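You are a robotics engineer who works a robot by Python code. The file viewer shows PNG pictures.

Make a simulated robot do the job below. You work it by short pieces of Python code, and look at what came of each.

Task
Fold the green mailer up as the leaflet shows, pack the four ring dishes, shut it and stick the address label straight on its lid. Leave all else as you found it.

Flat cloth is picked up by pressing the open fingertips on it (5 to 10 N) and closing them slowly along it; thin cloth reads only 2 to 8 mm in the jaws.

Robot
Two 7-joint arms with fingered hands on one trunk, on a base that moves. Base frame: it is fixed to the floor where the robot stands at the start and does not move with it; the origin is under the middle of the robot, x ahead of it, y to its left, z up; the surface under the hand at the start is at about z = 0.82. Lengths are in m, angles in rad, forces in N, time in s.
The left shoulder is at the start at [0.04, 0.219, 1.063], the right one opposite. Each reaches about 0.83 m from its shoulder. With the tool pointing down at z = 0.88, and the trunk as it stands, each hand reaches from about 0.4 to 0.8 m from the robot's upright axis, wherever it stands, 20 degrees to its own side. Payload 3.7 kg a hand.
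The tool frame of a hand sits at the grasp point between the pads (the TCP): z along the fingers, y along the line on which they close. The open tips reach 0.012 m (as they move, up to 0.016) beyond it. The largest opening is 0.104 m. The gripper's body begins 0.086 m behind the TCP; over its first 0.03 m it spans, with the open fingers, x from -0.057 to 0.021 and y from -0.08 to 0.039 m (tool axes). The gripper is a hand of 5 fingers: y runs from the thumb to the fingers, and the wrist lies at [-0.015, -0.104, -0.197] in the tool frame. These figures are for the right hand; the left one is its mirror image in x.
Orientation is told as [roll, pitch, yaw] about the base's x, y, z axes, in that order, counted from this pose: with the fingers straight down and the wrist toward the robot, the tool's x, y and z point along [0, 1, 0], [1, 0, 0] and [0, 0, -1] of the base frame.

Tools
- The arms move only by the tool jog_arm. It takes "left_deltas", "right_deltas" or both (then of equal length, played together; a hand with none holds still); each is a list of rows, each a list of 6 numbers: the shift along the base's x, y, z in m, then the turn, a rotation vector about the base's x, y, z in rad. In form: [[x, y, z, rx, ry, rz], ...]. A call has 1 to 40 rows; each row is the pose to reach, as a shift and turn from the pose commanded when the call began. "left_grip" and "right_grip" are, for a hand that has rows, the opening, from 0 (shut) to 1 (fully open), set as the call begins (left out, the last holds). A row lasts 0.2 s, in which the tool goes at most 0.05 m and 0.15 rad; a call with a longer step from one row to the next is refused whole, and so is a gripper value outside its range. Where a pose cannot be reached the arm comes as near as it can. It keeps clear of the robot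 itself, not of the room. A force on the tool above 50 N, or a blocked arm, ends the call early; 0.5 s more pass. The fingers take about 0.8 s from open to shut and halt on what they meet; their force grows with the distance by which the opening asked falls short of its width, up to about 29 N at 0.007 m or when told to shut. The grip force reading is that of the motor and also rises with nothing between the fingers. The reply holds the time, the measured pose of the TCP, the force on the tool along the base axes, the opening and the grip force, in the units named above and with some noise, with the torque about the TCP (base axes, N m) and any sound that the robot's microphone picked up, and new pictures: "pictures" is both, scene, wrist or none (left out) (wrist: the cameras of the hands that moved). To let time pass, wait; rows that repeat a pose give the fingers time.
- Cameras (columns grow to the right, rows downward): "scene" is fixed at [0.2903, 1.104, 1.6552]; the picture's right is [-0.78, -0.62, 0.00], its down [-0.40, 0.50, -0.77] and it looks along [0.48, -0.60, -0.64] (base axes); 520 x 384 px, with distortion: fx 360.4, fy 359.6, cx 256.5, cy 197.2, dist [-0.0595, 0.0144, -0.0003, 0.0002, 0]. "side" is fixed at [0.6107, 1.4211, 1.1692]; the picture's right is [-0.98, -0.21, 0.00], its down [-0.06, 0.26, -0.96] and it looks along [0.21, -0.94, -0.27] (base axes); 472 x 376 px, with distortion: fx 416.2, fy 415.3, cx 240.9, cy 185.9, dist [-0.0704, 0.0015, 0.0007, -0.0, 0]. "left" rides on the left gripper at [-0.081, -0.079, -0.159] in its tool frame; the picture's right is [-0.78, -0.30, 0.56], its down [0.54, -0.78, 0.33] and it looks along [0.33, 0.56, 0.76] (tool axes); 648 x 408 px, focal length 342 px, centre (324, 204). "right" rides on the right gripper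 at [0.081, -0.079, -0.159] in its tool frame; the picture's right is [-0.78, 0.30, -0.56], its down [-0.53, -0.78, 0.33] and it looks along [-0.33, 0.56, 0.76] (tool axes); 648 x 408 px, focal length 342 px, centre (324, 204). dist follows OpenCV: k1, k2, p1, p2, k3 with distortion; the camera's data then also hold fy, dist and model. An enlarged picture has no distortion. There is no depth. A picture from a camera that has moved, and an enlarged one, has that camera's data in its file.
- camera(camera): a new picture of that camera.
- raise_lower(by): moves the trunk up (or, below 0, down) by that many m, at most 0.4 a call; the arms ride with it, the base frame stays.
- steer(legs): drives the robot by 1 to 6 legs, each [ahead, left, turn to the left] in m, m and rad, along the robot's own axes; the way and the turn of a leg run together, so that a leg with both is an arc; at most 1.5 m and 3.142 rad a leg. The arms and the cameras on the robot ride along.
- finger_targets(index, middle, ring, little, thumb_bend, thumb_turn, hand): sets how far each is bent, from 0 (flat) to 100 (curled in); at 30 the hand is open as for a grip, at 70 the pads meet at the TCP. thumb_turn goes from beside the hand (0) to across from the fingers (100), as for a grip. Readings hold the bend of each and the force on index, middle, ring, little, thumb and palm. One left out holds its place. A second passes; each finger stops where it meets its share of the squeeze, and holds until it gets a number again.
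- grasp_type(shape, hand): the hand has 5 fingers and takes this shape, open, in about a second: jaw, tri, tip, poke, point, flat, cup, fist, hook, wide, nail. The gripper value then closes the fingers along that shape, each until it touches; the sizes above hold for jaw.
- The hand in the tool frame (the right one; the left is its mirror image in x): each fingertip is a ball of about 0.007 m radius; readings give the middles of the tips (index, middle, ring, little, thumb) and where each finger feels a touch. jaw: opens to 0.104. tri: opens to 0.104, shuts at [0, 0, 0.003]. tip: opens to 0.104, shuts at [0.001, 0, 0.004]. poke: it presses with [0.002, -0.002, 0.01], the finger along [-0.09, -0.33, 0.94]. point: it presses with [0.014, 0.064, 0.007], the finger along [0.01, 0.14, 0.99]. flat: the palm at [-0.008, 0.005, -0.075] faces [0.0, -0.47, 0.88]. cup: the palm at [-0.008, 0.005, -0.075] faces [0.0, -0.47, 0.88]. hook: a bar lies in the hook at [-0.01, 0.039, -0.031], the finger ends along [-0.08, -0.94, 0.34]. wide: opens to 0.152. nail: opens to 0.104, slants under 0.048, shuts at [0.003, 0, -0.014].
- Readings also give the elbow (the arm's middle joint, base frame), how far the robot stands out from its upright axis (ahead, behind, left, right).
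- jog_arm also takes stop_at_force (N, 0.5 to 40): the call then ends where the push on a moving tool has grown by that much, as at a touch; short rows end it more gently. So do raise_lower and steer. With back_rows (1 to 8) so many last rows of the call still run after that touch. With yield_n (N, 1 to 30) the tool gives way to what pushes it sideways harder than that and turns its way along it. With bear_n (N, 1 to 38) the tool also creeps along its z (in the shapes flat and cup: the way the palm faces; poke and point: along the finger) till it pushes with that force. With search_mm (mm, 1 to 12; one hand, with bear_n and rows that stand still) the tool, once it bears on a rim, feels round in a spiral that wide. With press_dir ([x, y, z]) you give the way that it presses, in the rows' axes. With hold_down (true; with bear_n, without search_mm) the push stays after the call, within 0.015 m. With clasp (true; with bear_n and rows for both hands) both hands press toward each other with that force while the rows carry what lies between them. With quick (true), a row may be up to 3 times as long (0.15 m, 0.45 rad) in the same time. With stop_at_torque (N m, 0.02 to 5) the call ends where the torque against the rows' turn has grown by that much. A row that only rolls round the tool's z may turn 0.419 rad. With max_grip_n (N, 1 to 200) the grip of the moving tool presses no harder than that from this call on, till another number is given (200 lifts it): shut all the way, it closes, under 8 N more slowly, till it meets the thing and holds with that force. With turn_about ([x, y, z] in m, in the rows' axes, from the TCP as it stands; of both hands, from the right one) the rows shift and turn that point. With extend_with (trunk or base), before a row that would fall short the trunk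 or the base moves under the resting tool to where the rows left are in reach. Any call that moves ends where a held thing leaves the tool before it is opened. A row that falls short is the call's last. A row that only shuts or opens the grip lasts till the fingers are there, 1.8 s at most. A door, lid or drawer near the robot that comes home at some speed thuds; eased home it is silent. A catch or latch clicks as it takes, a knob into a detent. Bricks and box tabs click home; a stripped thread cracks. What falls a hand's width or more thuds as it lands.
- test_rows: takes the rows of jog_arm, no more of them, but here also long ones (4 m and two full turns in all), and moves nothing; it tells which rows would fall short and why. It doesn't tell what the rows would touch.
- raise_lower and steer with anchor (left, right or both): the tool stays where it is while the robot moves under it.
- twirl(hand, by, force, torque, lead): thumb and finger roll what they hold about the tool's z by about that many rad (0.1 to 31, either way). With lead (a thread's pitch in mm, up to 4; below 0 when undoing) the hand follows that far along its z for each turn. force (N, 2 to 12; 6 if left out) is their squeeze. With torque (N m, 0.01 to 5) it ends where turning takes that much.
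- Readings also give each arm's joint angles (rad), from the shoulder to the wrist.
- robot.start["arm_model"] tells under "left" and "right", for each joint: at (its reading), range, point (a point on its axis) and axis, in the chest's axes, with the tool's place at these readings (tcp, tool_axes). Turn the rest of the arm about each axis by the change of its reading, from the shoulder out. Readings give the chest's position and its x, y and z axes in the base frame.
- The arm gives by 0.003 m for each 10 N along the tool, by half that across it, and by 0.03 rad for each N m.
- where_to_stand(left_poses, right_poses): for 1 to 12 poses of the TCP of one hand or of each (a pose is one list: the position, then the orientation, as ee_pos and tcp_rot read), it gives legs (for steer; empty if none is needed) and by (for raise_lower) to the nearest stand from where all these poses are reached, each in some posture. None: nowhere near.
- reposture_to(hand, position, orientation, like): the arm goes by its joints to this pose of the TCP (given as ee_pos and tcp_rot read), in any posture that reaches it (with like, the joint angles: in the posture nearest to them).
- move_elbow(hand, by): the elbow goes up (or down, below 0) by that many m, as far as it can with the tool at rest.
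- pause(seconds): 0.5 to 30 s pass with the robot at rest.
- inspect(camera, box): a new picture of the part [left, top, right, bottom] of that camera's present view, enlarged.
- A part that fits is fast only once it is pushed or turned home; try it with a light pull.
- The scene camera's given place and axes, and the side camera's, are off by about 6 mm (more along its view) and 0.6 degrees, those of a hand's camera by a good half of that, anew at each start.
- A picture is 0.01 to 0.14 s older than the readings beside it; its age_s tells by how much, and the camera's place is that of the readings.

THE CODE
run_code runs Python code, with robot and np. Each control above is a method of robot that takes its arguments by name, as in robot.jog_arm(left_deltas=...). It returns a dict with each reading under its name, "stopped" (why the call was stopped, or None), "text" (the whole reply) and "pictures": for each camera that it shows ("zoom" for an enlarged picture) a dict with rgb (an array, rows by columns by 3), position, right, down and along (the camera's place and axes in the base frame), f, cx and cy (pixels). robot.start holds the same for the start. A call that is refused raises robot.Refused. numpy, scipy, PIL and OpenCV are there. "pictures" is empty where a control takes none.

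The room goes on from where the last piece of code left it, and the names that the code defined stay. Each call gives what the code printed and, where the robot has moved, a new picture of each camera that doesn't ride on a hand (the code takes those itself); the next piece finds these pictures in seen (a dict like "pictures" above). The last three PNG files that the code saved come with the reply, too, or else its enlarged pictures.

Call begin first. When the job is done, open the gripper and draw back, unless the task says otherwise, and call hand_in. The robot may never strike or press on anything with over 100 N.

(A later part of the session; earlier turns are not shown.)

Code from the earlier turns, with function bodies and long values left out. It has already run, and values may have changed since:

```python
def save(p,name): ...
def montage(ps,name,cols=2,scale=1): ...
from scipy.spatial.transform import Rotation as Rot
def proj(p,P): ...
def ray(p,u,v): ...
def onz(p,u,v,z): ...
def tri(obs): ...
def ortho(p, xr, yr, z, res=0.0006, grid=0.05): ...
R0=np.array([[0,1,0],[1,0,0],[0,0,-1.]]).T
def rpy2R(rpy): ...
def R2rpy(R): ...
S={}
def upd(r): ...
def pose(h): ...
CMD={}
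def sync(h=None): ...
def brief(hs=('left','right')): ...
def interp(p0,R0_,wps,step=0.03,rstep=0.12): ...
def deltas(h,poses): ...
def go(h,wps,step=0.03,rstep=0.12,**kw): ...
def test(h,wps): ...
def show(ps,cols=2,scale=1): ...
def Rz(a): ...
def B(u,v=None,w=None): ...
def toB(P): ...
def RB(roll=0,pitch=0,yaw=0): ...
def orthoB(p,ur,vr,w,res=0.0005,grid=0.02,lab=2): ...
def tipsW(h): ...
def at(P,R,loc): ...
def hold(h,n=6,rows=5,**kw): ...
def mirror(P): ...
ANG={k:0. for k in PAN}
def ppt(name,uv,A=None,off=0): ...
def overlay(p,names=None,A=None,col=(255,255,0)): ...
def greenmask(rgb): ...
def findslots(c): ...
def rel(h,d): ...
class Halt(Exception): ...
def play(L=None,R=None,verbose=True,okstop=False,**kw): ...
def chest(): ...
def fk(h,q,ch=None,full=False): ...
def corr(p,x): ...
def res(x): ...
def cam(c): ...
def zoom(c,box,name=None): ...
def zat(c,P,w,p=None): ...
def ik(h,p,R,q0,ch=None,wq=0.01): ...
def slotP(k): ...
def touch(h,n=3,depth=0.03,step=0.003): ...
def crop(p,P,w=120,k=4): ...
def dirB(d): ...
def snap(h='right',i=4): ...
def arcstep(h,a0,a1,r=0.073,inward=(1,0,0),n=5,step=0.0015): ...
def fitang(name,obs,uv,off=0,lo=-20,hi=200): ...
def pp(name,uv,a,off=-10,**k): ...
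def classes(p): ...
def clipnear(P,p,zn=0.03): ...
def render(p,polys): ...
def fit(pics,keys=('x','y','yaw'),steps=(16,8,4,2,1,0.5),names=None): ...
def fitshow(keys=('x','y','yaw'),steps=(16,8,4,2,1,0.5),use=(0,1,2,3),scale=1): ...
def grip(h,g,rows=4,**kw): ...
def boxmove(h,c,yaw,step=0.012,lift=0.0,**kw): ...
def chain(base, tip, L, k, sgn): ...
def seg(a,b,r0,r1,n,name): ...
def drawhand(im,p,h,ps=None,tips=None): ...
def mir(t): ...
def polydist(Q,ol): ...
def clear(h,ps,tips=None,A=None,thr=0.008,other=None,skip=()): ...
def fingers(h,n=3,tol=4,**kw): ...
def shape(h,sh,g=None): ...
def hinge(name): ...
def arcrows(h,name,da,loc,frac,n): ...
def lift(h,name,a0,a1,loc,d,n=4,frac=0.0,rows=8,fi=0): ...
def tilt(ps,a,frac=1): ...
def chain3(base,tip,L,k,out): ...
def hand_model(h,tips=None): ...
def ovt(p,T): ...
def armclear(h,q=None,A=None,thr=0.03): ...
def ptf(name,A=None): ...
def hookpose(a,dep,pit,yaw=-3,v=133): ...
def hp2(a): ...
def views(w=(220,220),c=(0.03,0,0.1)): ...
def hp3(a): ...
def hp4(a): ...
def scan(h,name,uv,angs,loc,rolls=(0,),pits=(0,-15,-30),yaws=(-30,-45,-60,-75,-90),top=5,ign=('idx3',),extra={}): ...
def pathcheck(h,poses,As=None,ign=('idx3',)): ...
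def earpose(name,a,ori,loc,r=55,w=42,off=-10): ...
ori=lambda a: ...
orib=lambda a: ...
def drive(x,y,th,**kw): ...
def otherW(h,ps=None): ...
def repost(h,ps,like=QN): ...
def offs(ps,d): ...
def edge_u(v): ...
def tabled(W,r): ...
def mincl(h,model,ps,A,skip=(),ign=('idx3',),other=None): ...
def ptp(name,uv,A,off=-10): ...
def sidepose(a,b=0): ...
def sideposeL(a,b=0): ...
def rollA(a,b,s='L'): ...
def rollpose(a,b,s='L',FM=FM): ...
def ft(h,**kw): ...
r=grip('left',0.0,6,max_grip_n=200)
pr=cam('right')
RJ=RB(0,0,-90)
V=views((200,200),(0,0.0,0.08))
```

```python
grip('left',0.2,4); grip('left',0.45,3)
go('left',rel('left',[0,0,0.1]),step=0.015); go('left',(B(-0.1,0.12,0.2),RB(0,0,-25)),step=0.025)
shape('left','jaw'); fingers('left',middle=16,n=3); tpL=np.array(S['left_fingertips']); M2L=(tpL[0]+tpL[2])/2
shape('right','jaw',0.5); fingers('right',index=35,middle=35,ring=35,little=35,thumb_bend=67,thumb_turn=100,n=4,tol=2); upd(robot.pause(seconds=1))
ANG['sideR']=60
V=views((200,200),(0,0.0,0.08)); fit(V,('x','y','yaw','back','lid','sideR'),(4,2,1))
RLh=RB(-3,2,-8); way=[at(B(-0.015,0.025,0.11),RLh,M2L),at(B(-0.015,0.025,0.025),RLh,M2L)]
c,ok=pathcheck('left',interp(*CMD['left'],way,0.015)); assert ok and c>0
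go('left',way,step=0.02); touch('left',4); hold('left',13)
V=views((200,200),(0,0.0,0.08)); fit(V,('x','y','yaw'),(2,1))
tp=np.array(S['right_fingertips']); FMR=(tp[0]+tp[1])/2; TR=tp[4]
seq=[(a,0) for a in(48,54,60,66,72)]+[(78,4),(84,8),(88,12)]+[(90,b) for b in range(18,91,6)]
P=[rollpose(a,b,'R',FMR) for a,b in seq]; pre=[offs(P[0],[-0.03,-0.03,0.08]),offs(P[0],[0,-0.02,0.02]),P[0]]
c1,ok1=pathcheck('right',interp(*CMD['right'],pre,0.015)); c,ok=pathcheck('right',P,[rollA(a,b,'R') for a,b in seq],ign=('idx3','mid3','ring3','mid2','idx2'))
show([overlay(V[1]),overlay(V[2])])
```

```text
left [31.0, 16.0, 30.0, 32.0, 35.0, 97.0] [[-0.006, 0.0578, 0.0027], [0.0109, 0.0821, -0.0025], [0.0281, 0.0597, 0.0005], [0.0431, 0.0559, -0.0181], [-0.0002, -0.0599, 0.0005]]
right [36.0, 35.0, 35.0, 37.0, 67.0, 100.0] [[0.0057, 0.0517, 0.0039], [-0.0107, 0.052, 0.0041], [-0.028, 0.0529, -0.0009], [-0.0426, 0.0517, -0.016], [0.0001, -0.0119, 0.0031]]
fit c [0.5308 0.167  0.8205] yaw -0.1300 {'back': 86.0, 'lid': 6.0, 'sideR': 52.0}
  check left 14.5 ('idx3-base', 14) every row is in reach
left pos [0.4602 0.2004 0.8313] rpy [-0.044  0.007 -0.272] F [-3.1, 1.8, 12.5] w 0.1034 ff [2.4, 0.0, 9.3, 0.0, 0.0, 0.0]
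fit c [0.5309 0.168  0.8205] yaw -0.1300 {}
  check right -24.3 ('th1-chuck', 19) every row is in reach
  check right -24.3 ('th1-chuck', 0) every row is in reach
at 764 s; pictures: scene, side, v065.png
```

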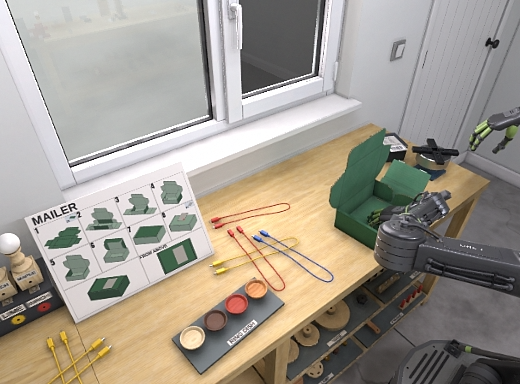

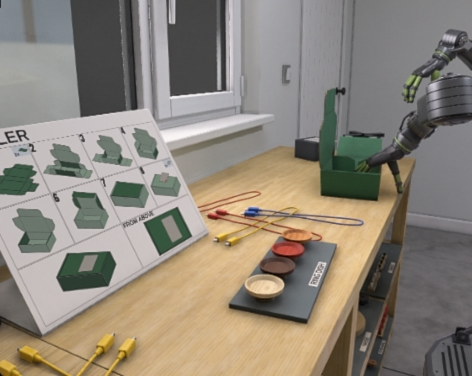

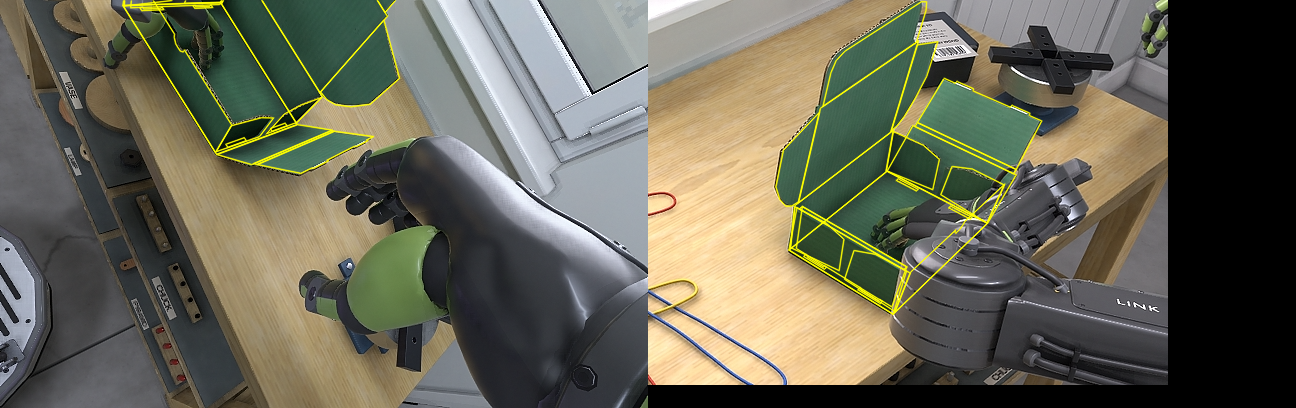

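```python
def rollposeR(a,b,p0=-12,y0=90):
    P=ptp('inR',(-8,-np.interp(a+b,[50,85,140,180,200,220],[259,256,252,246,245,250])),rollA(a,b,'R'))
    return at(P,RB(0,np.interp(a+b,[50,75,110,140,185],[p0,-18,-18,-12,0]),np.interp(a,[50,80],[y0,90])),FMR)
seq=[(a,0) for a in(46,52,58,64,70)]+[(76,4),(82,8),(88,12)]+[(90,b) for b in range(18,91,6)]
M=hand_model('right');O=otherW('right')
for p0 in(-18,-10):
  for y0 in(90,70,55):
    print(p0,y0,[mincl('right',M,rollposeR(a,b,p0,y0),rollA(max(a,52),b,'R'),ign=('idx3','mid3','ring3','mid2','idx2','ring2','lit3'),other=O) for a,b in seq[:8:2]])
```

```text
-18 90 [(-0.02, 'th2-chuck'), (0.0012, 'th2-chuck'), (0.0155, 'lit2-inR'), (0.0184, 'lit2-inR')]
-18 70 [(-0.0085, 'th1-chuck'), (0.0107, 'th2-chuck'), (0.0181, 'lit2-inR'), (0.0184, 'lit2-inR')]
-18 55 [(0.0126, 'th1-chuck'), (0.0191, 'idx1-inR'), (0.0203, 'lit2-inR'), (0.0184, 'lit2-inR')]
-10 90 [(-0.0198, 'th2-chuck'), (0.0041, 'th2-chuck'), (0.0153, 'lit2-inR'), (0.0184, 'lit2-inR')]
-10 70 [(-0.0035, 'th2-chuck'), (0.0132, 'th2-chuck'), (0.0177, 'lit2-inR'), (0.0184, 'lit2-inR')]
-10 55 [(0.0129, 'idx1-inR'), (0.0194, 'idx1-inR'), (0.0199, 'lit2-inR'), (0.0184, 'lit2-inR')]
at 764 s; pictures: none, as the robot has not moved
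```

```python
P=[rollposeR(a,b,-16,55) for a,b in seq]; pre=[offs(P[0],[-0.06,-0.02,0.08]),offs(P[0],[-0.02,-0.018,0.025]),P[0]]
c1,ok1=pathcheck('right',interp(*CMD['right'],pre,0.012),ign=()); c,ok=pathcheck('right',P,[rollA(max(a,52),b,'R') for a,b in seq],ign=('idx3','mid3','ring3','mid2','idx2'))
assert ok and ok1 and c1>-0.003 and c>-0.003
go('right',pre,step=0.015); print(S['right_elbow'],armclear('right'))
play(R=interp(*CMD['right'],P[:8],0.02,0.1)); brief(['right']); 
i0=cam('left')
play(R=P[8:]); brief()
ANG.update(rollA(90,90,'R'))
show([i0,overlay(cam('right'),['inR','spR','sideR','base']),cam('left'),zat('scene',B(0,-0.1,0.06),100)])
```

```text
check right 2.7 ('idx2-inR', 20) every row is in reach
  check right 6.5 ('lit3-inR', 6) every row is in reach
[0.086, -0.2989, 1.1104] {}
right pos [0.4964 0.0021 0.95  ] rpy [ 0.006 -0.322  1.445] F [0.1, -0.6, 0.6] w 0.0498 ff [0.3, 0.3, 0.0, 0.1, 0.0, 0.0]
left pos [0.4607 0.2004 0.831 ] rpy [-0.043  0.003 -0.273] F [-3.6, 1.4, 12.8] w 0.1035 ff [2.8, 0.1, 10.2, 0.0, 0.1, 0.0]
right pos [0.5049 0.0545 0.9162] rpy [ 0.003 -0.031  1.444] F [0.0, 0.9, 1.9] w 0.0496 ff [0.0, 2.2, 0.0, 0.1, 0.0, 0.0]
at 774 s; pictures: scene, side, v066.png
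```

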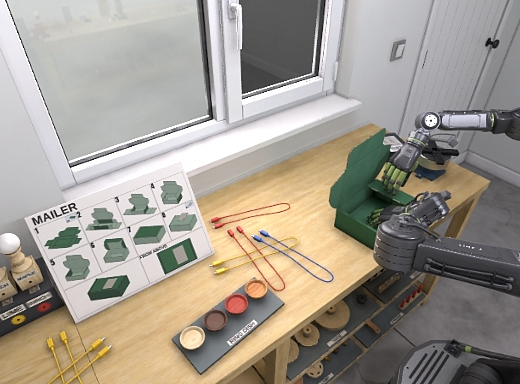

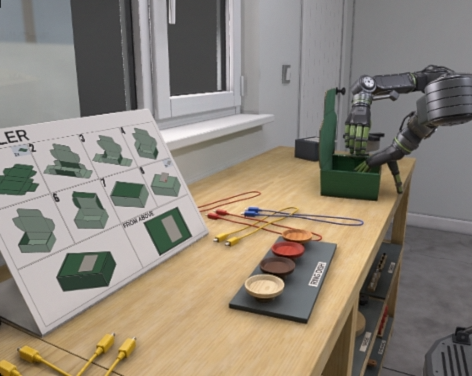

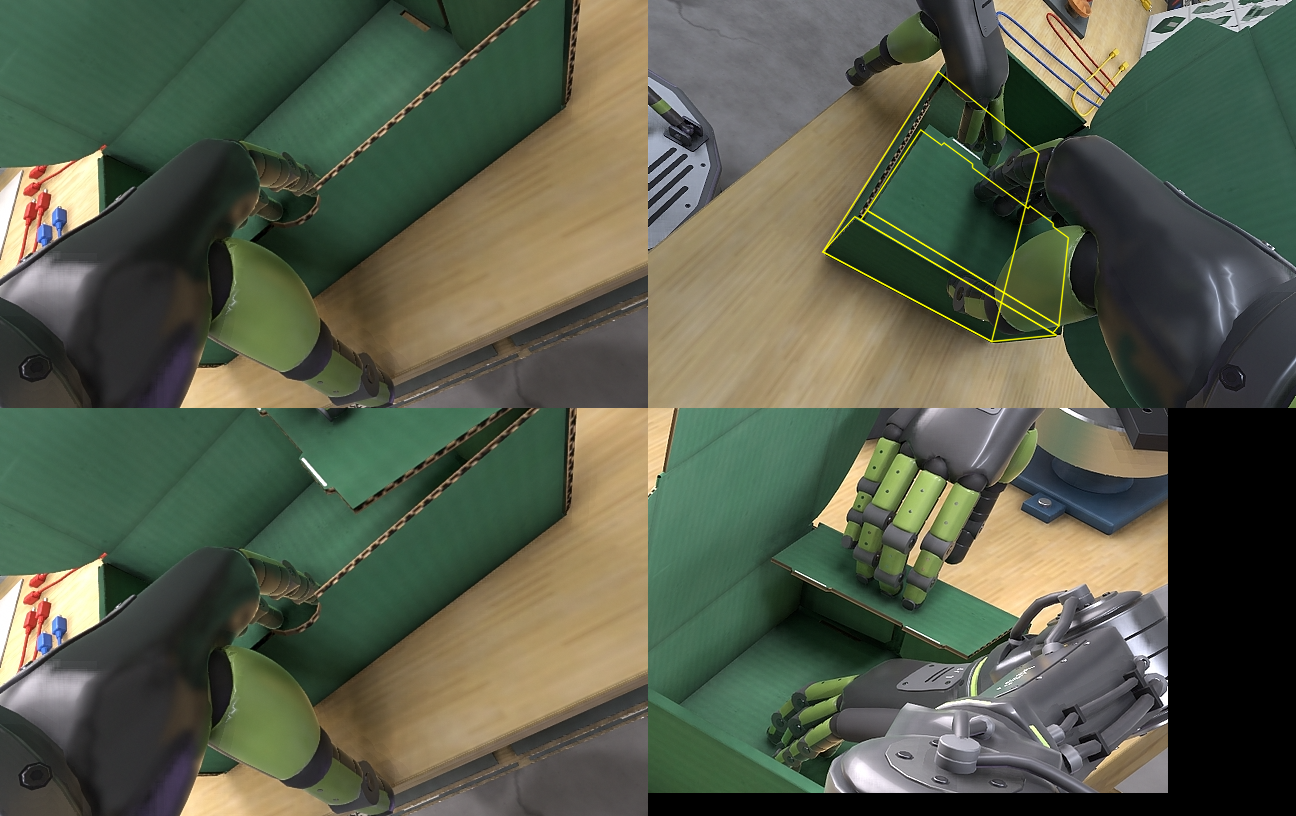

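```python
RJ=RB(0,0,90); TR=np.array(S['right_fingertips'][4])
go('right',[at(B(-0.0114,-0.130,0.08),RJ,TR),at(B(-0.0114,-0.129,0.06),RJ,TR)],step=0.005); brief(['right'])
go('right',[at(B(-0.0114,-0.128,0.043),RJ,TR)],step=0.004); brief(['right'])
for i in range(2): ft('right',index=48,middle=48,ring=48,little=48)
go('right',[at(B(-0.0114,-0.128,0.028),RJ,TR)],step=0.004); brief(['right'])
for i in range(2): ft('right',index=60,middle=60,ring=60,little=60)
print(toB(tipsW('right')))
show([cam('left'),zat('scene',B(0,-0.1,0.04),87)],scale=1.2)
```

```text
right pos [0.502  0.0553 0.8842] rpy [ 0.004 -0.009  1.447] F [-0.6, 0.3, 0.9] w 0.05 ff [1.6, 0.0, 0.0, 0.0, 0.0, 0.0]
right pos [0.5014 0.0553 0.8679] rpy [ 0.004 -0.011  1.447] F [0.8, 0.7, 2.2] w 0.0492 ff [1.5, 0.9, 0.0, 0.1, 0.0, 0.0]
[40.0, 46.0, 48.0, 48.0, 67.0, 100.0] [0.1, 1.7, 0.1, 0.1, 0.0, 0.0] [0.0, 1.2, 2.2] 0.0415 []
[47.0, 47.0, 48.0, 48.0, 67.0, 100.0] [1.6, 0.0, 0.0, 0.1, 0.1, 0.0] [-0.6, 1.3, 0.6] 0.0347 []
right pos [0.5021 0.0566 0.8521] rpy [ 0.004 -0.009  1.449] F [0.3, 1.8, 2.9] w 0.0349 ff [0.3, 1.7, 0.0, 0.0, 0.4, 0.0]
[59.0, 59.0, 61.0, 60.0, 64.0, 100.0] [4.0, 1.8, 2.5, 0.1, 2.8, 0.0] [0.5, 5.3, 0.8] 0.0216 []
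[58.0, 58.0, 59.0, 60.0, 68.0, 100.0] [3.0, 7.3, 3.4, 0.1, 14.7, 0.1] [0.1, -0.8, 1.9] 0.0197 []
[[-0.0212 -0.09    0.0291]
 [-0.0038 -0.0905  0.0295]
 [ 0.012  -0.0912  0.0317]
 [ 0.0273 -0.0905  0.0442]
 [-0.0148 -0.1246  0.0302]]
at 785 s; pictures: scene, side, v067.png
```

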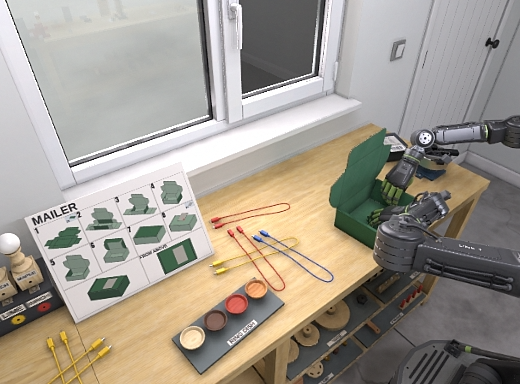

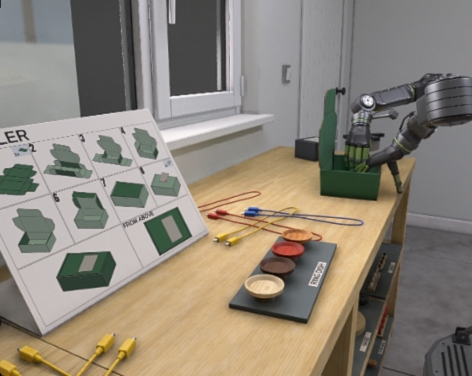

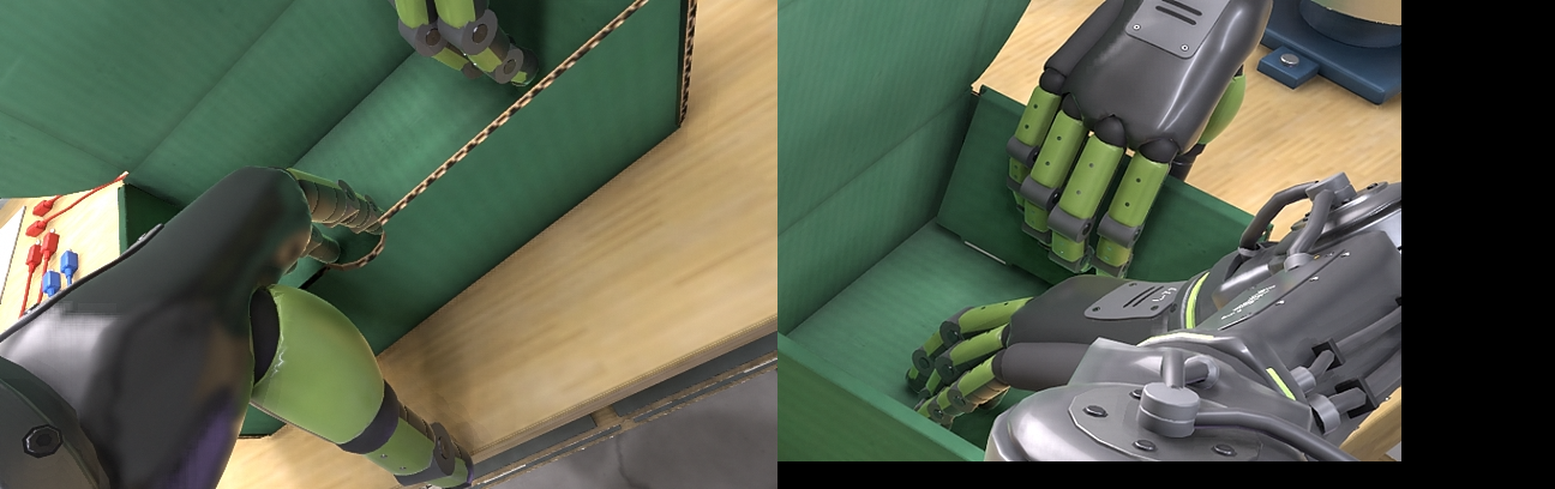

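```python
sync('left'); go('left',rel('left',[-0.003,0,0.13]),step=0.015); sync('left')
go('left',(B(-0.14,0.2,0.22),RB(0,0,-20)),step=0.025)
sync('right'); r=grip('right',0.0,8,max_grip_n=200); brief(['right'])
i1=zat('scene',B(0,-0.1,0.03),87)
grip('right',0.2,4); grip('right',0.4,4); brief(['right'])
go('right',rel('right',[0,0,0.1]),step=0.015); go('right',(B(-0.14,-0.22,0.22),RB(0,0,20)),step=0.025)
ANG.update(rollA(90,180,'R')); ANG.update(feR=90,beR=90,feL=90,beL=90,front=88)
V=views((160,160),(0,0.0,0.08)); fit(V,('x','y','yaw','back','lid'),(8,4,2,1))
show([i1,zat('scene',B(0,-0.1,0.03),87),overlay(V[0]),zat('left',B(0,-0.11,0.02),180)],scale=1.2)
```

```text
!! left off by 0.0066 m 0.028 rad
right pos [0.5019 0.057  0.8518] rpy [ 0.007 -0.005  1.449] F [0.1, -0.5, 0.4] w 0.0123 ff [13.4, 6.3, 2.5, 0.1, 22.3, 0.0]
  >> heard: click, click
right pos [0.502  0.0568 0.8518] rpy [ 0.003 -0.004  1.448] F [-0.1, 0.4, 0.3] w 0.0419 ff [0.1, 0.0, 0.0, 0.0, 0.1, 0.1]
fit c [0.547  0.1666 0.8205] yaw -0.2700 {'back': 83.6, 'lid': 10.0}
at 800 s; pictures: scene, side, v068.png
```

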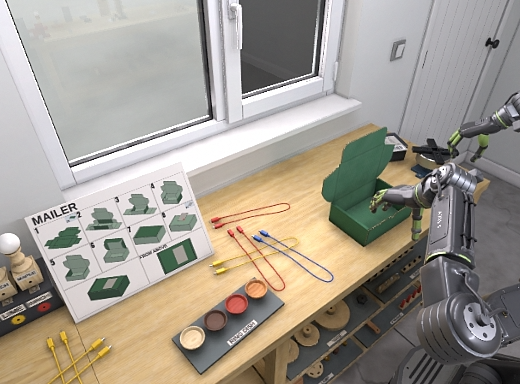

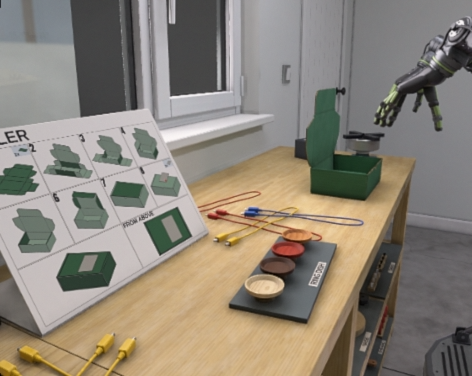

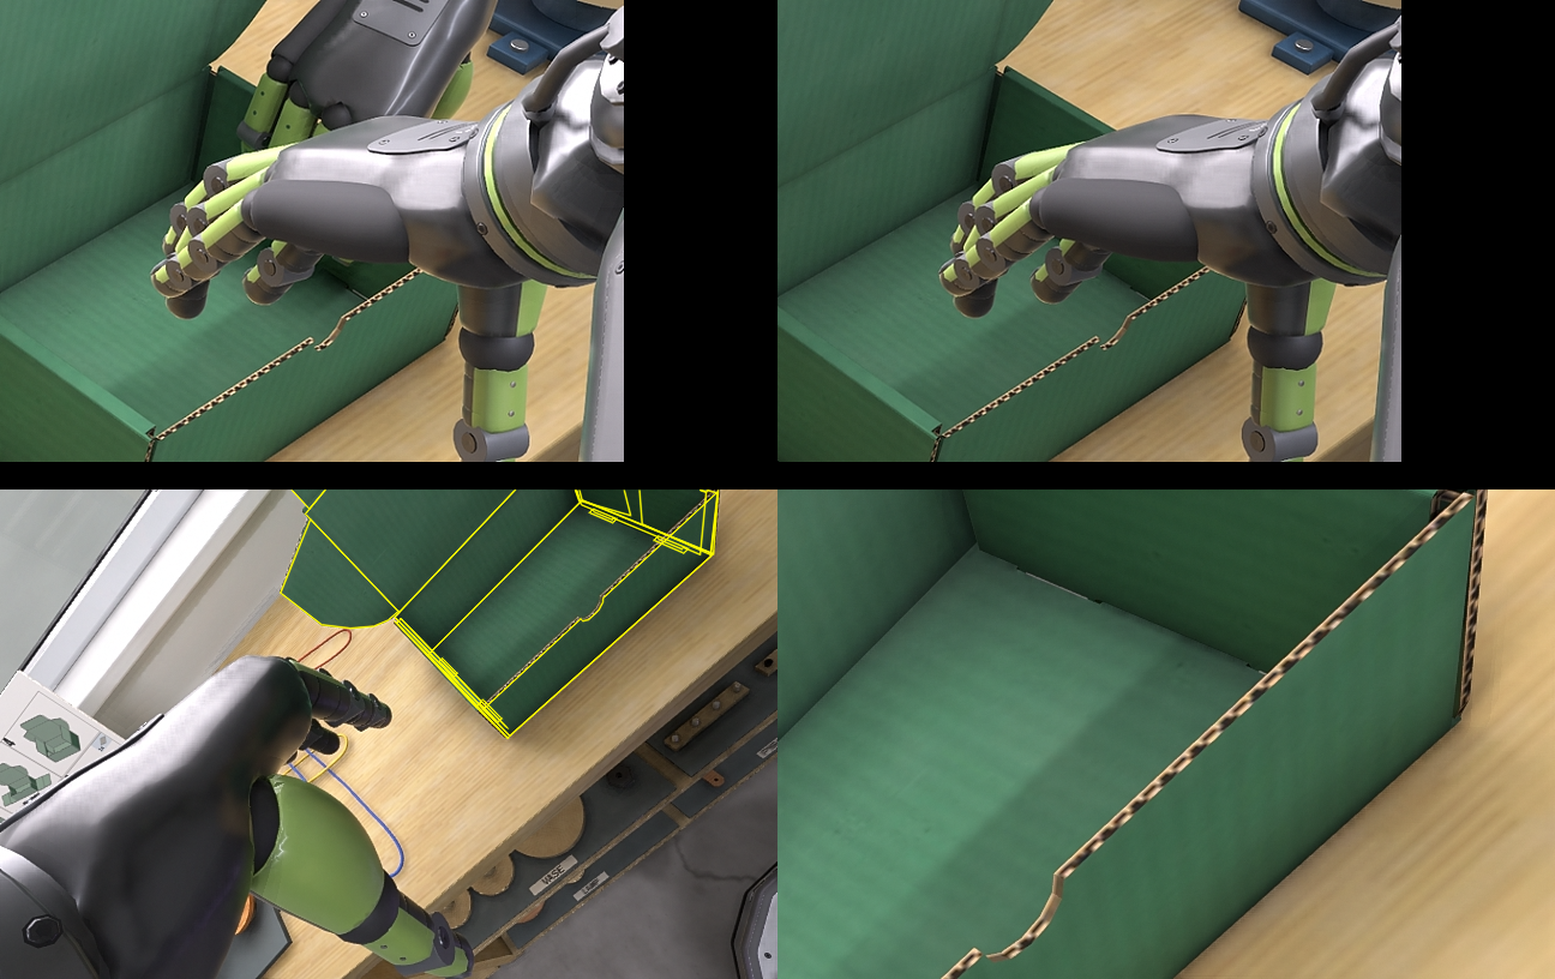

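```python
go('left',(B(-0.1,0.33,0.25),RB(0,0,-20)),step=0.025)
pr=cam('right'); pl=cam('left')
zs=zat('scene',B(0,-0.1,0.02),87); zr=zat('right',B(0,0.11,0.0),120,pr)
show([overlay(zs,['slotAR','slotBR']),overlay(zr,['slotAL','slotBL']),crop(zs,B(0.04,-0.11,0.003),130,4),crop(zr,B(0.04,0.11,0.003),160,3)],scale=1.2)
zsd=zoom('scene',[165,265,295,361]); zdd=zoom('side',[220,220,345,320])
show([ortho(zsd,(0.56,0.78),(0.56,0.92),0.852,res=0.0005,grid=0.02),ortho(zdd,(0.56,0.78),(0.56,0.92),0.852,res=0.0005,grid=0.02)])
```

```text
at 803 s; pictures: scene, side, v069.png, v070.png
```

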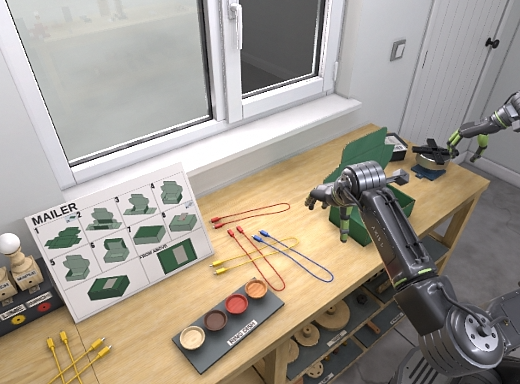

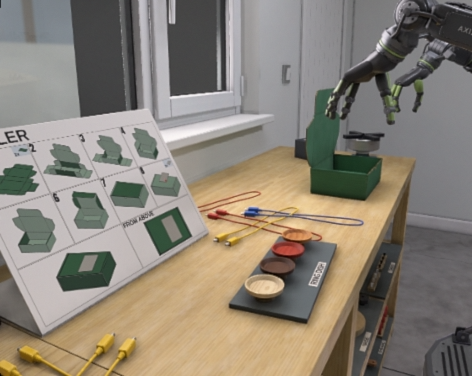

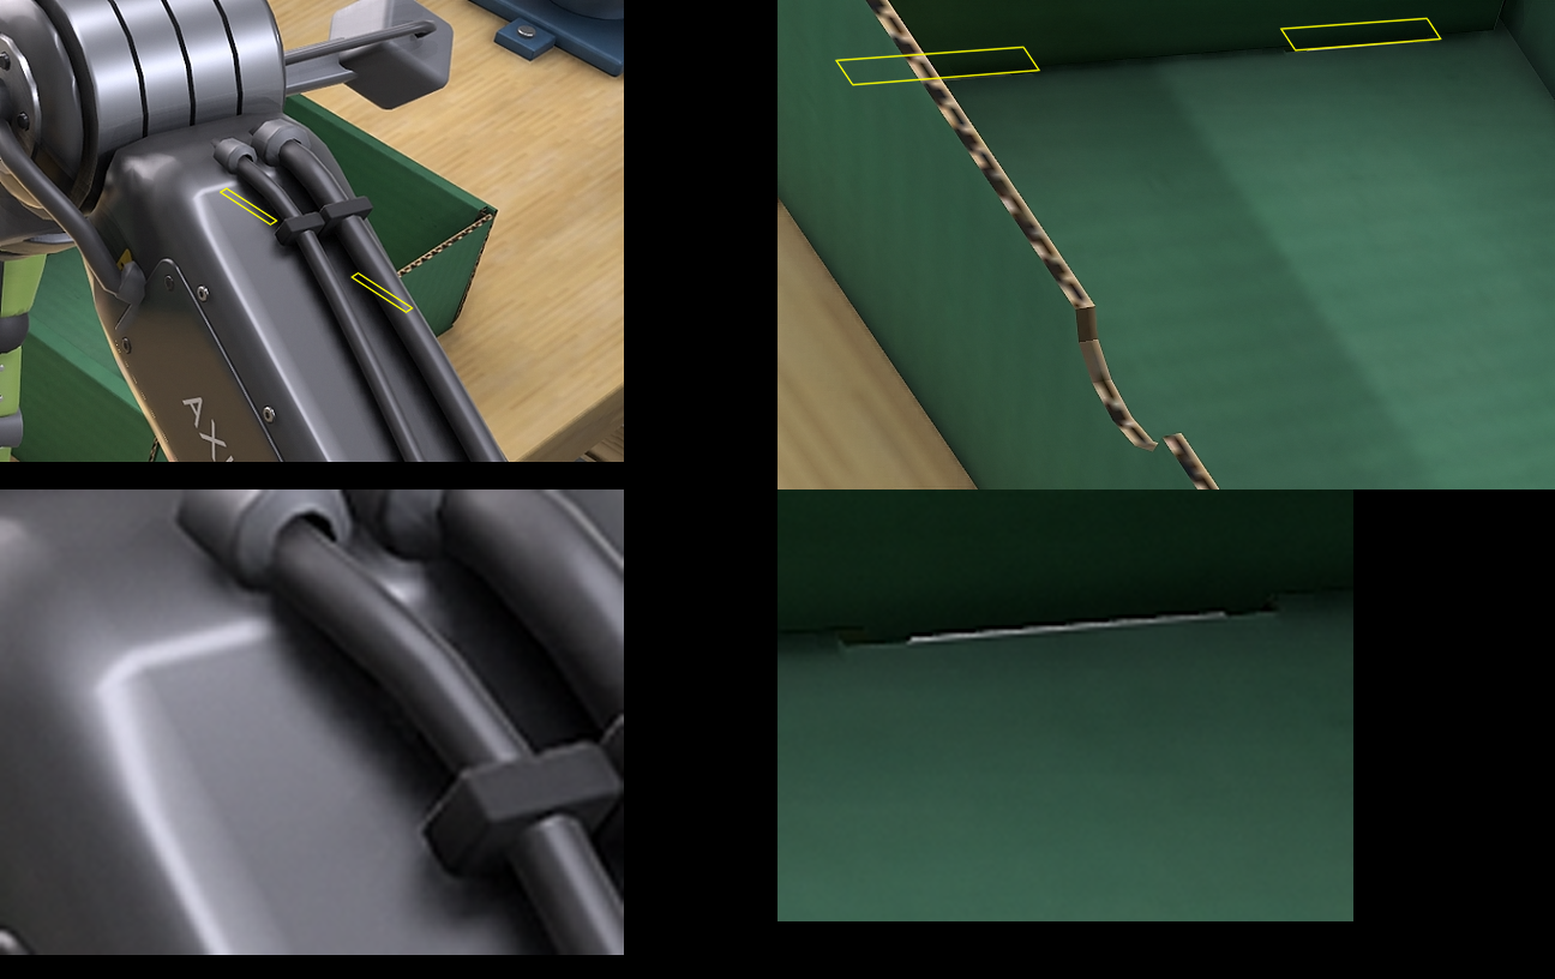

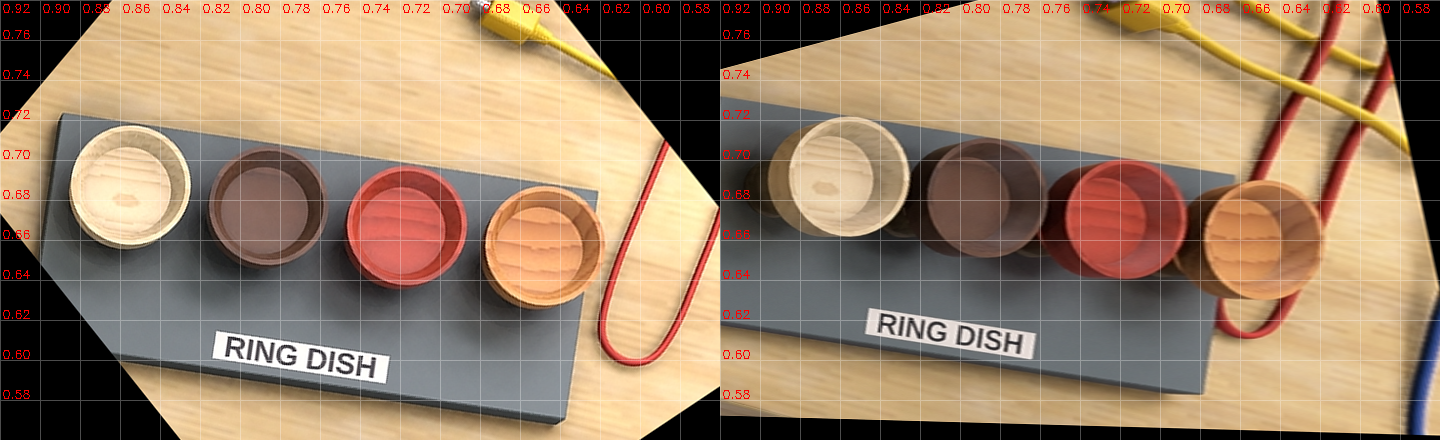

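```python
def RW(roll=0,pitch=0,yaw=0): return Rot.from_euler('xyz',[roll,pitch,yaw],degrees=True).as_matrix()@R0
def robP(a,l,z): x,y,t=S['robot x, y, heading']; return np.array([x+a*np.cos(t)-l*np.sin(t),y+a*np.sin(t)+l*np.cos(t),z])
hd=np.degrees(S['robot x, y, heading'][2])
go('right',(robP(0.36,-0.40,1.12),RW(0,0,hd+5)))
go('left',(robP(0.40,0.33,1.1),RW(0,0,hd-10)))
drive(0.059,0.383,-0.248)
shape('left','tri',0.8); print(S['left_gripper_width'],S['left_fingertips'])
go('left',(np.array([0.60,0.86,1.0]),RW(0,0,-10)))
pl=cam('left'); zl=zat('left',[0.673,0.75,0.852],330,pl)
show([pl,ortho(pl,(0.60,0.75),(0.58,0.92),0.852,res=0.0004,grid=0.02)])
```

```text
robot [0.0563, 0.3805, -0.251] None
0.083 [[-0.0074, 0.0482, 0.0036], [0.0084, 0.0482, 0.0042], [0.0246, -0.0068, -0.055], [0.0354, -0.0084, -0.0621], [-0.0002, -0.0489, 0.0023]]
at 816 s; pictures: scene, side, v071.png
```

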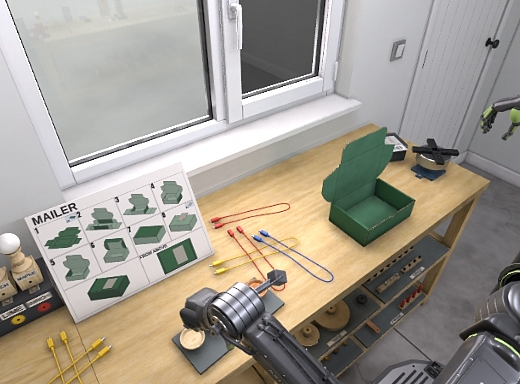

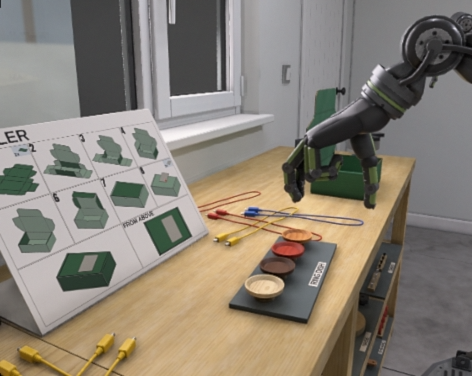

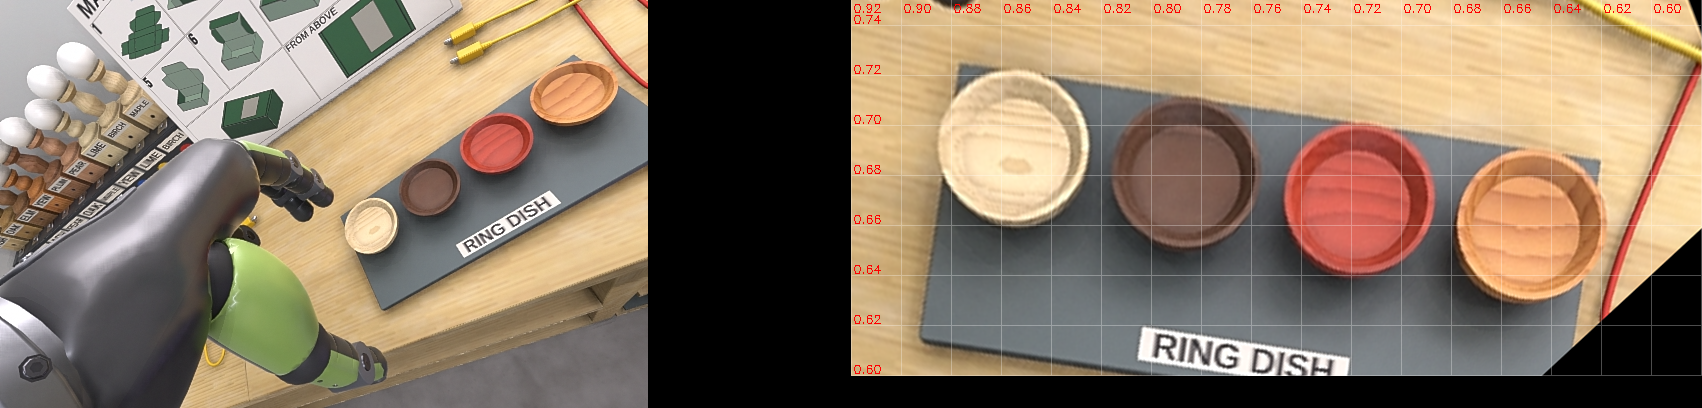

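```python
V=views((160,160),(0,0.0,0.08)); fit(V[1:],('x','y','yaw','back','lid'),(2,1,0.5))
DISH=[(0.661,0.648),(0.671,0.717),(0.681,0.786),(0.691,0.855)]
grip('left',0.68,3); tri68=np.array(S['left_fingertips']); print(tri68)
for u,v in((0.006,-0.04),(0.006,0.046),(-0.028,-0.04),(-0.028,0.046)):
    ps=(B(u,v,0.0255),RB(0,0,-90)); print(u,v,clear('left',ps,thr=0.012),clear('left',offs(ps,[0,0,0.07]),thr=0.012),test('left',[offs(ps,[0,0,0.1]),ps]).split('\n')[0][:60])
def pick(i):
    x,y=DISH[i]; Rp=RW(0,0,-9)
    go('left',[(np.array([x,y,0.93]),Rp)],left_grip=0.78)
    go('left',[(np.array([x,y,0.8515]),Rp)],step=0.012); print(armclear('left'))
    grip('left',0,6,max_grip_n=8); brief(['left']); print(tipsW('left')[[0,1,4]])
pick(0)
show([zat('side',[0.661,0.648,0.86],79),zat('left',[0.661,0.648,0.85],260)])
```

```text
fit c [0.5473 0.1675 0.8205] yaw -0.2725 {'back': 84.8, 'lid': 8.0}
[[-0.0078  0.0419  0.0038]
 [ 0.0084  0.0422  0.0044]
 [ 0.0246 -0.0068 -0.055 ]
 [ 0.0354 -0.0084 -0.0621]
 [ 0.0004 -0.0433  0.0031]]
0.006 -0.04 {'idx3-base': 11, 'mid3-base': 11, 'wrist-lid': 8, 'wrist-tuck': 8, 'idx1-inR': 10, 'idx2-inR': 11, 'mid1-inR': 8, 'mid2-inR': 9} {'palm-lid': 12, 'palm-tuck': 12, 'wrist-tuck': 5} every row is in reach
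0.006 0.046 {'idx3-base': 11, 'mid3-base': 11, 'th2-feL': 7, 'th2-beL': 7, 'th3-beL': 11, 'wrist-wingL': 11, 'th2-sideL': 7, 'th1-spL': 8, 'th2-spL': 8, 'th1-inL': 5, 'th2-inL': -2, 'th3-inL': 3} {'palm-lid': 12, 'palm-tuck': 12} every row is in reach
-0.028 -0.04 {'idx3-base': 11, 'mid3-base': 11, 'idx1-inR': 10, 'idx2-inR': 11, 'mid1-inR': 8, 'mid2-inR': 9} {} every row is in reach
-0.028 0.046 {'idx3-base': 11, 'mid3-base': 11, 'th2-feL': 4, 'th3-feL': 10, 'th2-sideL': 7, 'th1-spL': 8, 'th2-spL': 8, 'th1-inL': 5, 'th2-inL': -2, 'th3-inL': 3} {} every row is in reach
{}
left pos [0.6596 0.6471 0.8507] rpy [-0.003  0.001 -0.16 ] F [0.2, -0.2, -0.3] w 0.0508 ff [3.8, 4.0, 0.1, 0.0, 7.8, 0.0]
[[0.6889 0.6336 0.8464]
 [0.6923 0.6503 0.8471]
 [0.6239 0.6534 0.848 ]]
at 824 s; pictures: scene, side, v072.png
```

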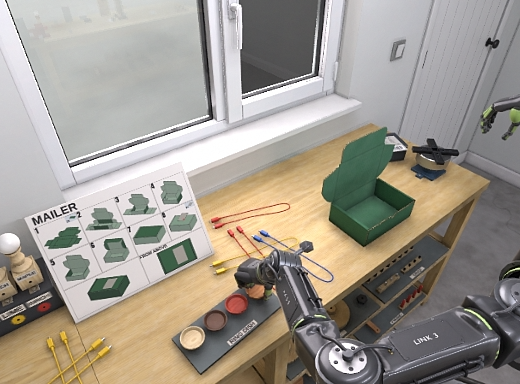

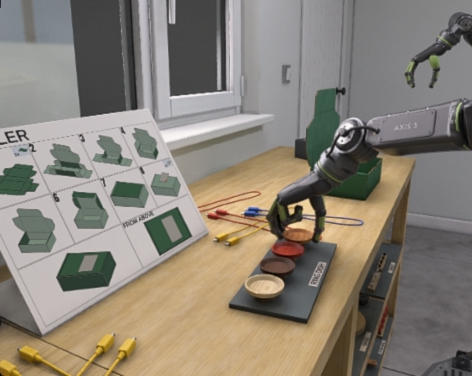

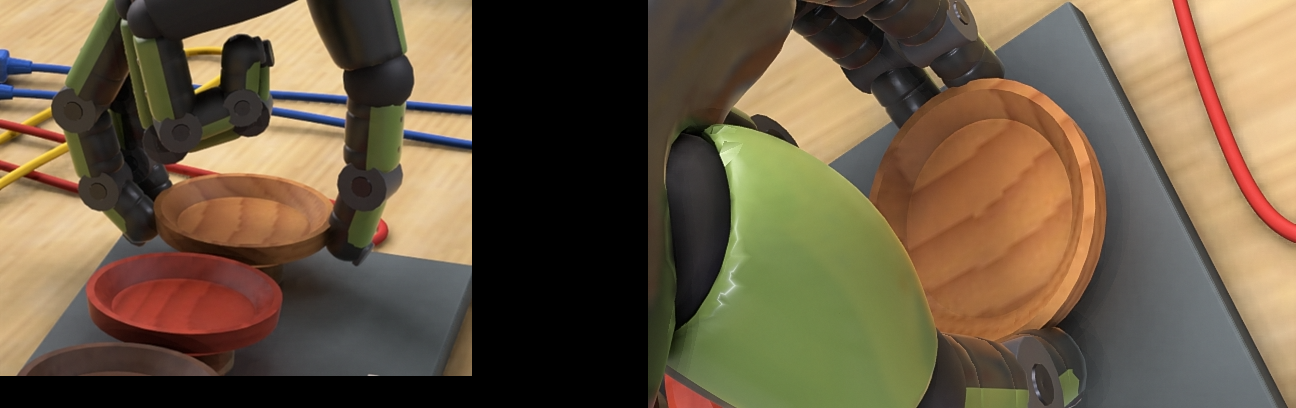

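```python
def place(u,v):
    Rp=RB(0,0,-90)
    go('left',rel('left',[0,0,0.02]),step=0.006); w0=S['left_gripper_width']
    go('left',rel('left',[0,0,0.09]),step=0.02)
    way=[(B(-0.03,0.3,0.14),RB(0,0,-55)),(B(-0.03,v,0.135),Rp),(B(u,v,0.11),Rp)]
    c,ok=pathcheck('left',interp(*CMD['left'],way,0.02)); assert ok and c>0.003
    go('left',way,step=0.022,rstep=0.1); print(w0,S['left_gripper_width'],armclear('left'))
    go('left',(B(u,v,0.033),Rp),step=0.012)
    go('left',(B(u,v,0.018),Rp),step=0.002,stop_at_force=1.5,okstop=True); print('down at',toB(pose('left')[0]),S['left_contact_force'])
    i1=zat('left',B(u,v,0.02),330)
    grip('left',0.66,5); go('left',rel('left',[0,0,0.03]),step=0.008); go('left',[(B(-0.025,v,0.13),Rp)],step=0.02)
    return i1
i1=place(0.004,-0.04)
show([i1,cam('left')])
```

```text
check left 8.8 ('wrist-tuck', 30) every row is in reach
0.0508 0.051 {'fore-tuck': 14}
down at [ 0.0017 -0.0422  0.0181] [0.5, 0.2, 0.7]
at 842 s; pictures: scene, side, v073.png
```

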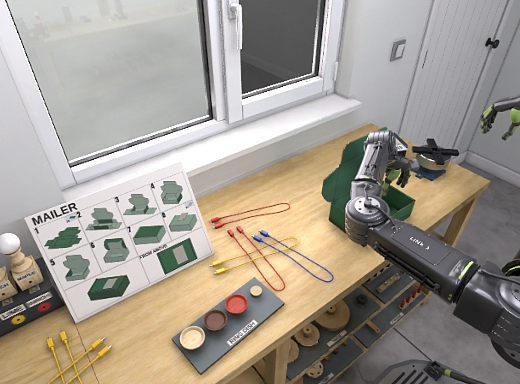

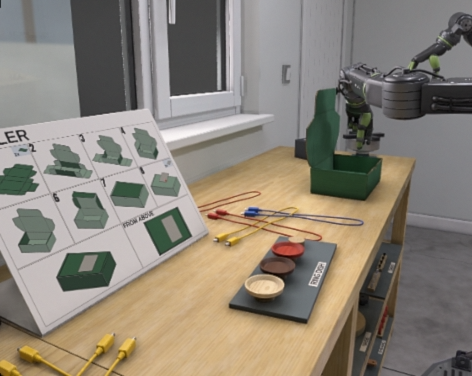

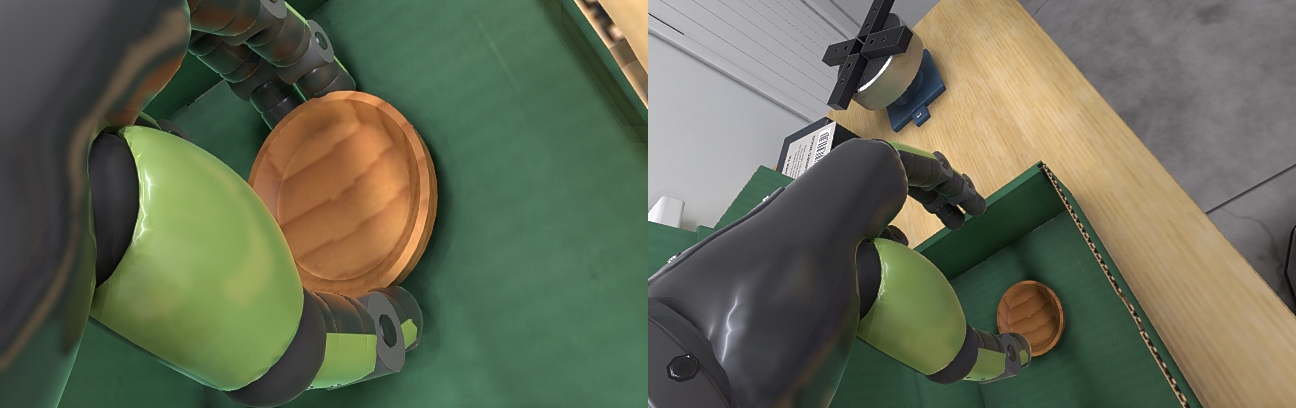

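```python
def place(u,v):
    Rp=RB(0,0,-90)
    go('left',rel('left',[0,0,0.02]),step=0.006); w0=S['left_gripper_width']
    go('left',rel('left',[0,0,0.09]),step=0.02)
    way=[(B(-0.03,0.3,0.14),RB(0,0,-55)),(B(-0.03,v,0.135),Rp),(B(u,v,0.11),Rp)]
    c,ok=pathcheck('left',interp(*CMD['left'],way,0.02)); assert ok and c>0.003
    go('left',way,step=0.022,rstep=0.1); print(w0,S['left_gripper_width'],armclear('left'))
    go('left',(B(u,v,0.024),Rp),step=0.012)
    go('left',(B(u,v,0.0125),Rp),step=0.0015,stop_at_force=1.5,okstop=True); print('down at',toB(pose('left')[0]),S['left_contact_force'])
    i1=zat('left',B(u,v,0.015),330)
    grip('left',0.63,5); go('left',rel('left',[0,0,0.03]),step=0.008); go('left',[(B(-0.025,v,0.13),Rp)],step=0.02)
    return i1
pl=cam('left'); o1=orthoB(pl,(-0.09,0.09),(-0.12,0.12),0.015,res=0.0004,grid=0.01)
go('left',[(B(-0.03,0.3,0.15),RB(0,0,-55))])
pick(1); i1=place(0.004,0.042)
show([i1,o1])
```

```text
{}
left pos [0.6704 0.7154 0.8493] rpy [ 0.002  0.006 -0.157] F [0.0, -0.9, 0.2] w 0.0507 ff [3.5, 4.7, 0.0, 0.0, 7.8, 0.1]
[[0.6984 0.7019 0.8447]
 [0.7022 0.7178 0.8455]
 [0.6335 0.721  0.8473]]
  check left 13.1 ('palm-tuck', 29) every row is in reach
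0.0506 0.0508 {}
  >> stopped in row 8 (left hand): the force on the tool changed by as much as was asked; the commanded pose now lies on the row's line, as far along as the tool got
down at [0.0047 0.0395 0.016 ] [-0.1, 0.8, -0.3]
at 870 s; pictures: scene, side, v074.png
```

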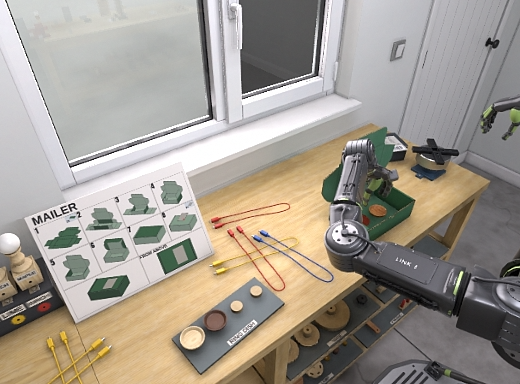

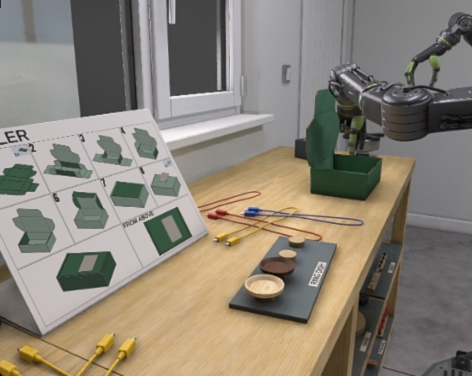

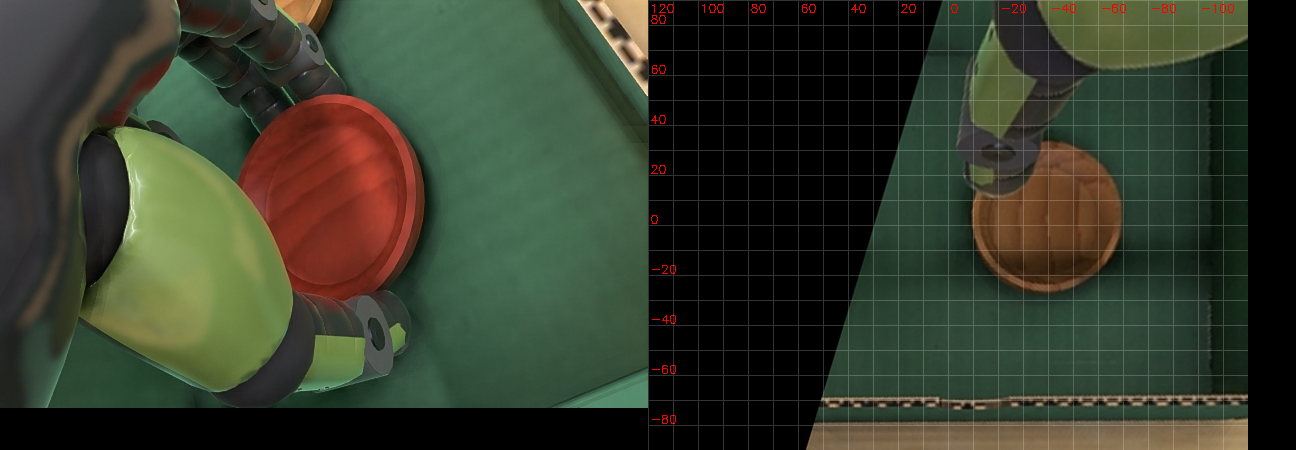

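```python
go('left',(B(-0.04,0.04,0.16),RB(0,0,-60)))
pl=cam('left'); o1=orthoB(pl,(-0.09,0.09),(-0.12,0.12),0.015,res=0.0004,grid=0.01)
pokeL=np.array([[-0.0026,-0.0016,0.002],[0.0086,-0.0034,-0.0475],[0.025,-0.0072,-0.0553],[0.0365,-0.0082,-0.0621],[-0.0059,-0.0037,-0.0405]])
pointL=np.array([[-0.0143,0.0619,0.0004],[0.01,-0.0075,-0.0568],[0.0254,-0.0092,-0.0639],[0.0377,-0.0104,-0.0671],[-0.0183,0.0311,-0.027]])
for nm,tp in(('poke',pokeL),('point',pointL)):
    M=hand_model('left',tp); out=[]
    for ro in(0,20):
      for pi in(15,0,-15,-30):
        for ya in(0,-30,-60,-90):
            c=min(mincl('left',M,at(B(u,v,0.018),RB(ro,pi,ya),tp[0]),{'base':0}) for u in(0.018,0.059) for v in(-0.037,0.037)); out.append((c,ro,pi,ya))
    out.sort(reverse=True); print(nm,out[:4])
show([o1],1)
```

```text
poke [((0.0031, 'wrist-front'), 0, -30, 0), ((-0.0, 'palm-front'), 20, -30, -30), ((-0.0038, 'wrist-spL'), 0, -30, -30), ((-0.0046, 'wrist-spL'), 20, -30, -60)]
point [((0.0097, 'palm-lid'), 20, 15, -30), ((0.0083, 'idx2-back'), 20, 15, 0), ((0.0059, 'lit1-inL'), 0, 15, 0), ((0.0042, 'th1-front'), 0, 0, 0)]
at 872 s; pictures: scene, side, v075.png
```

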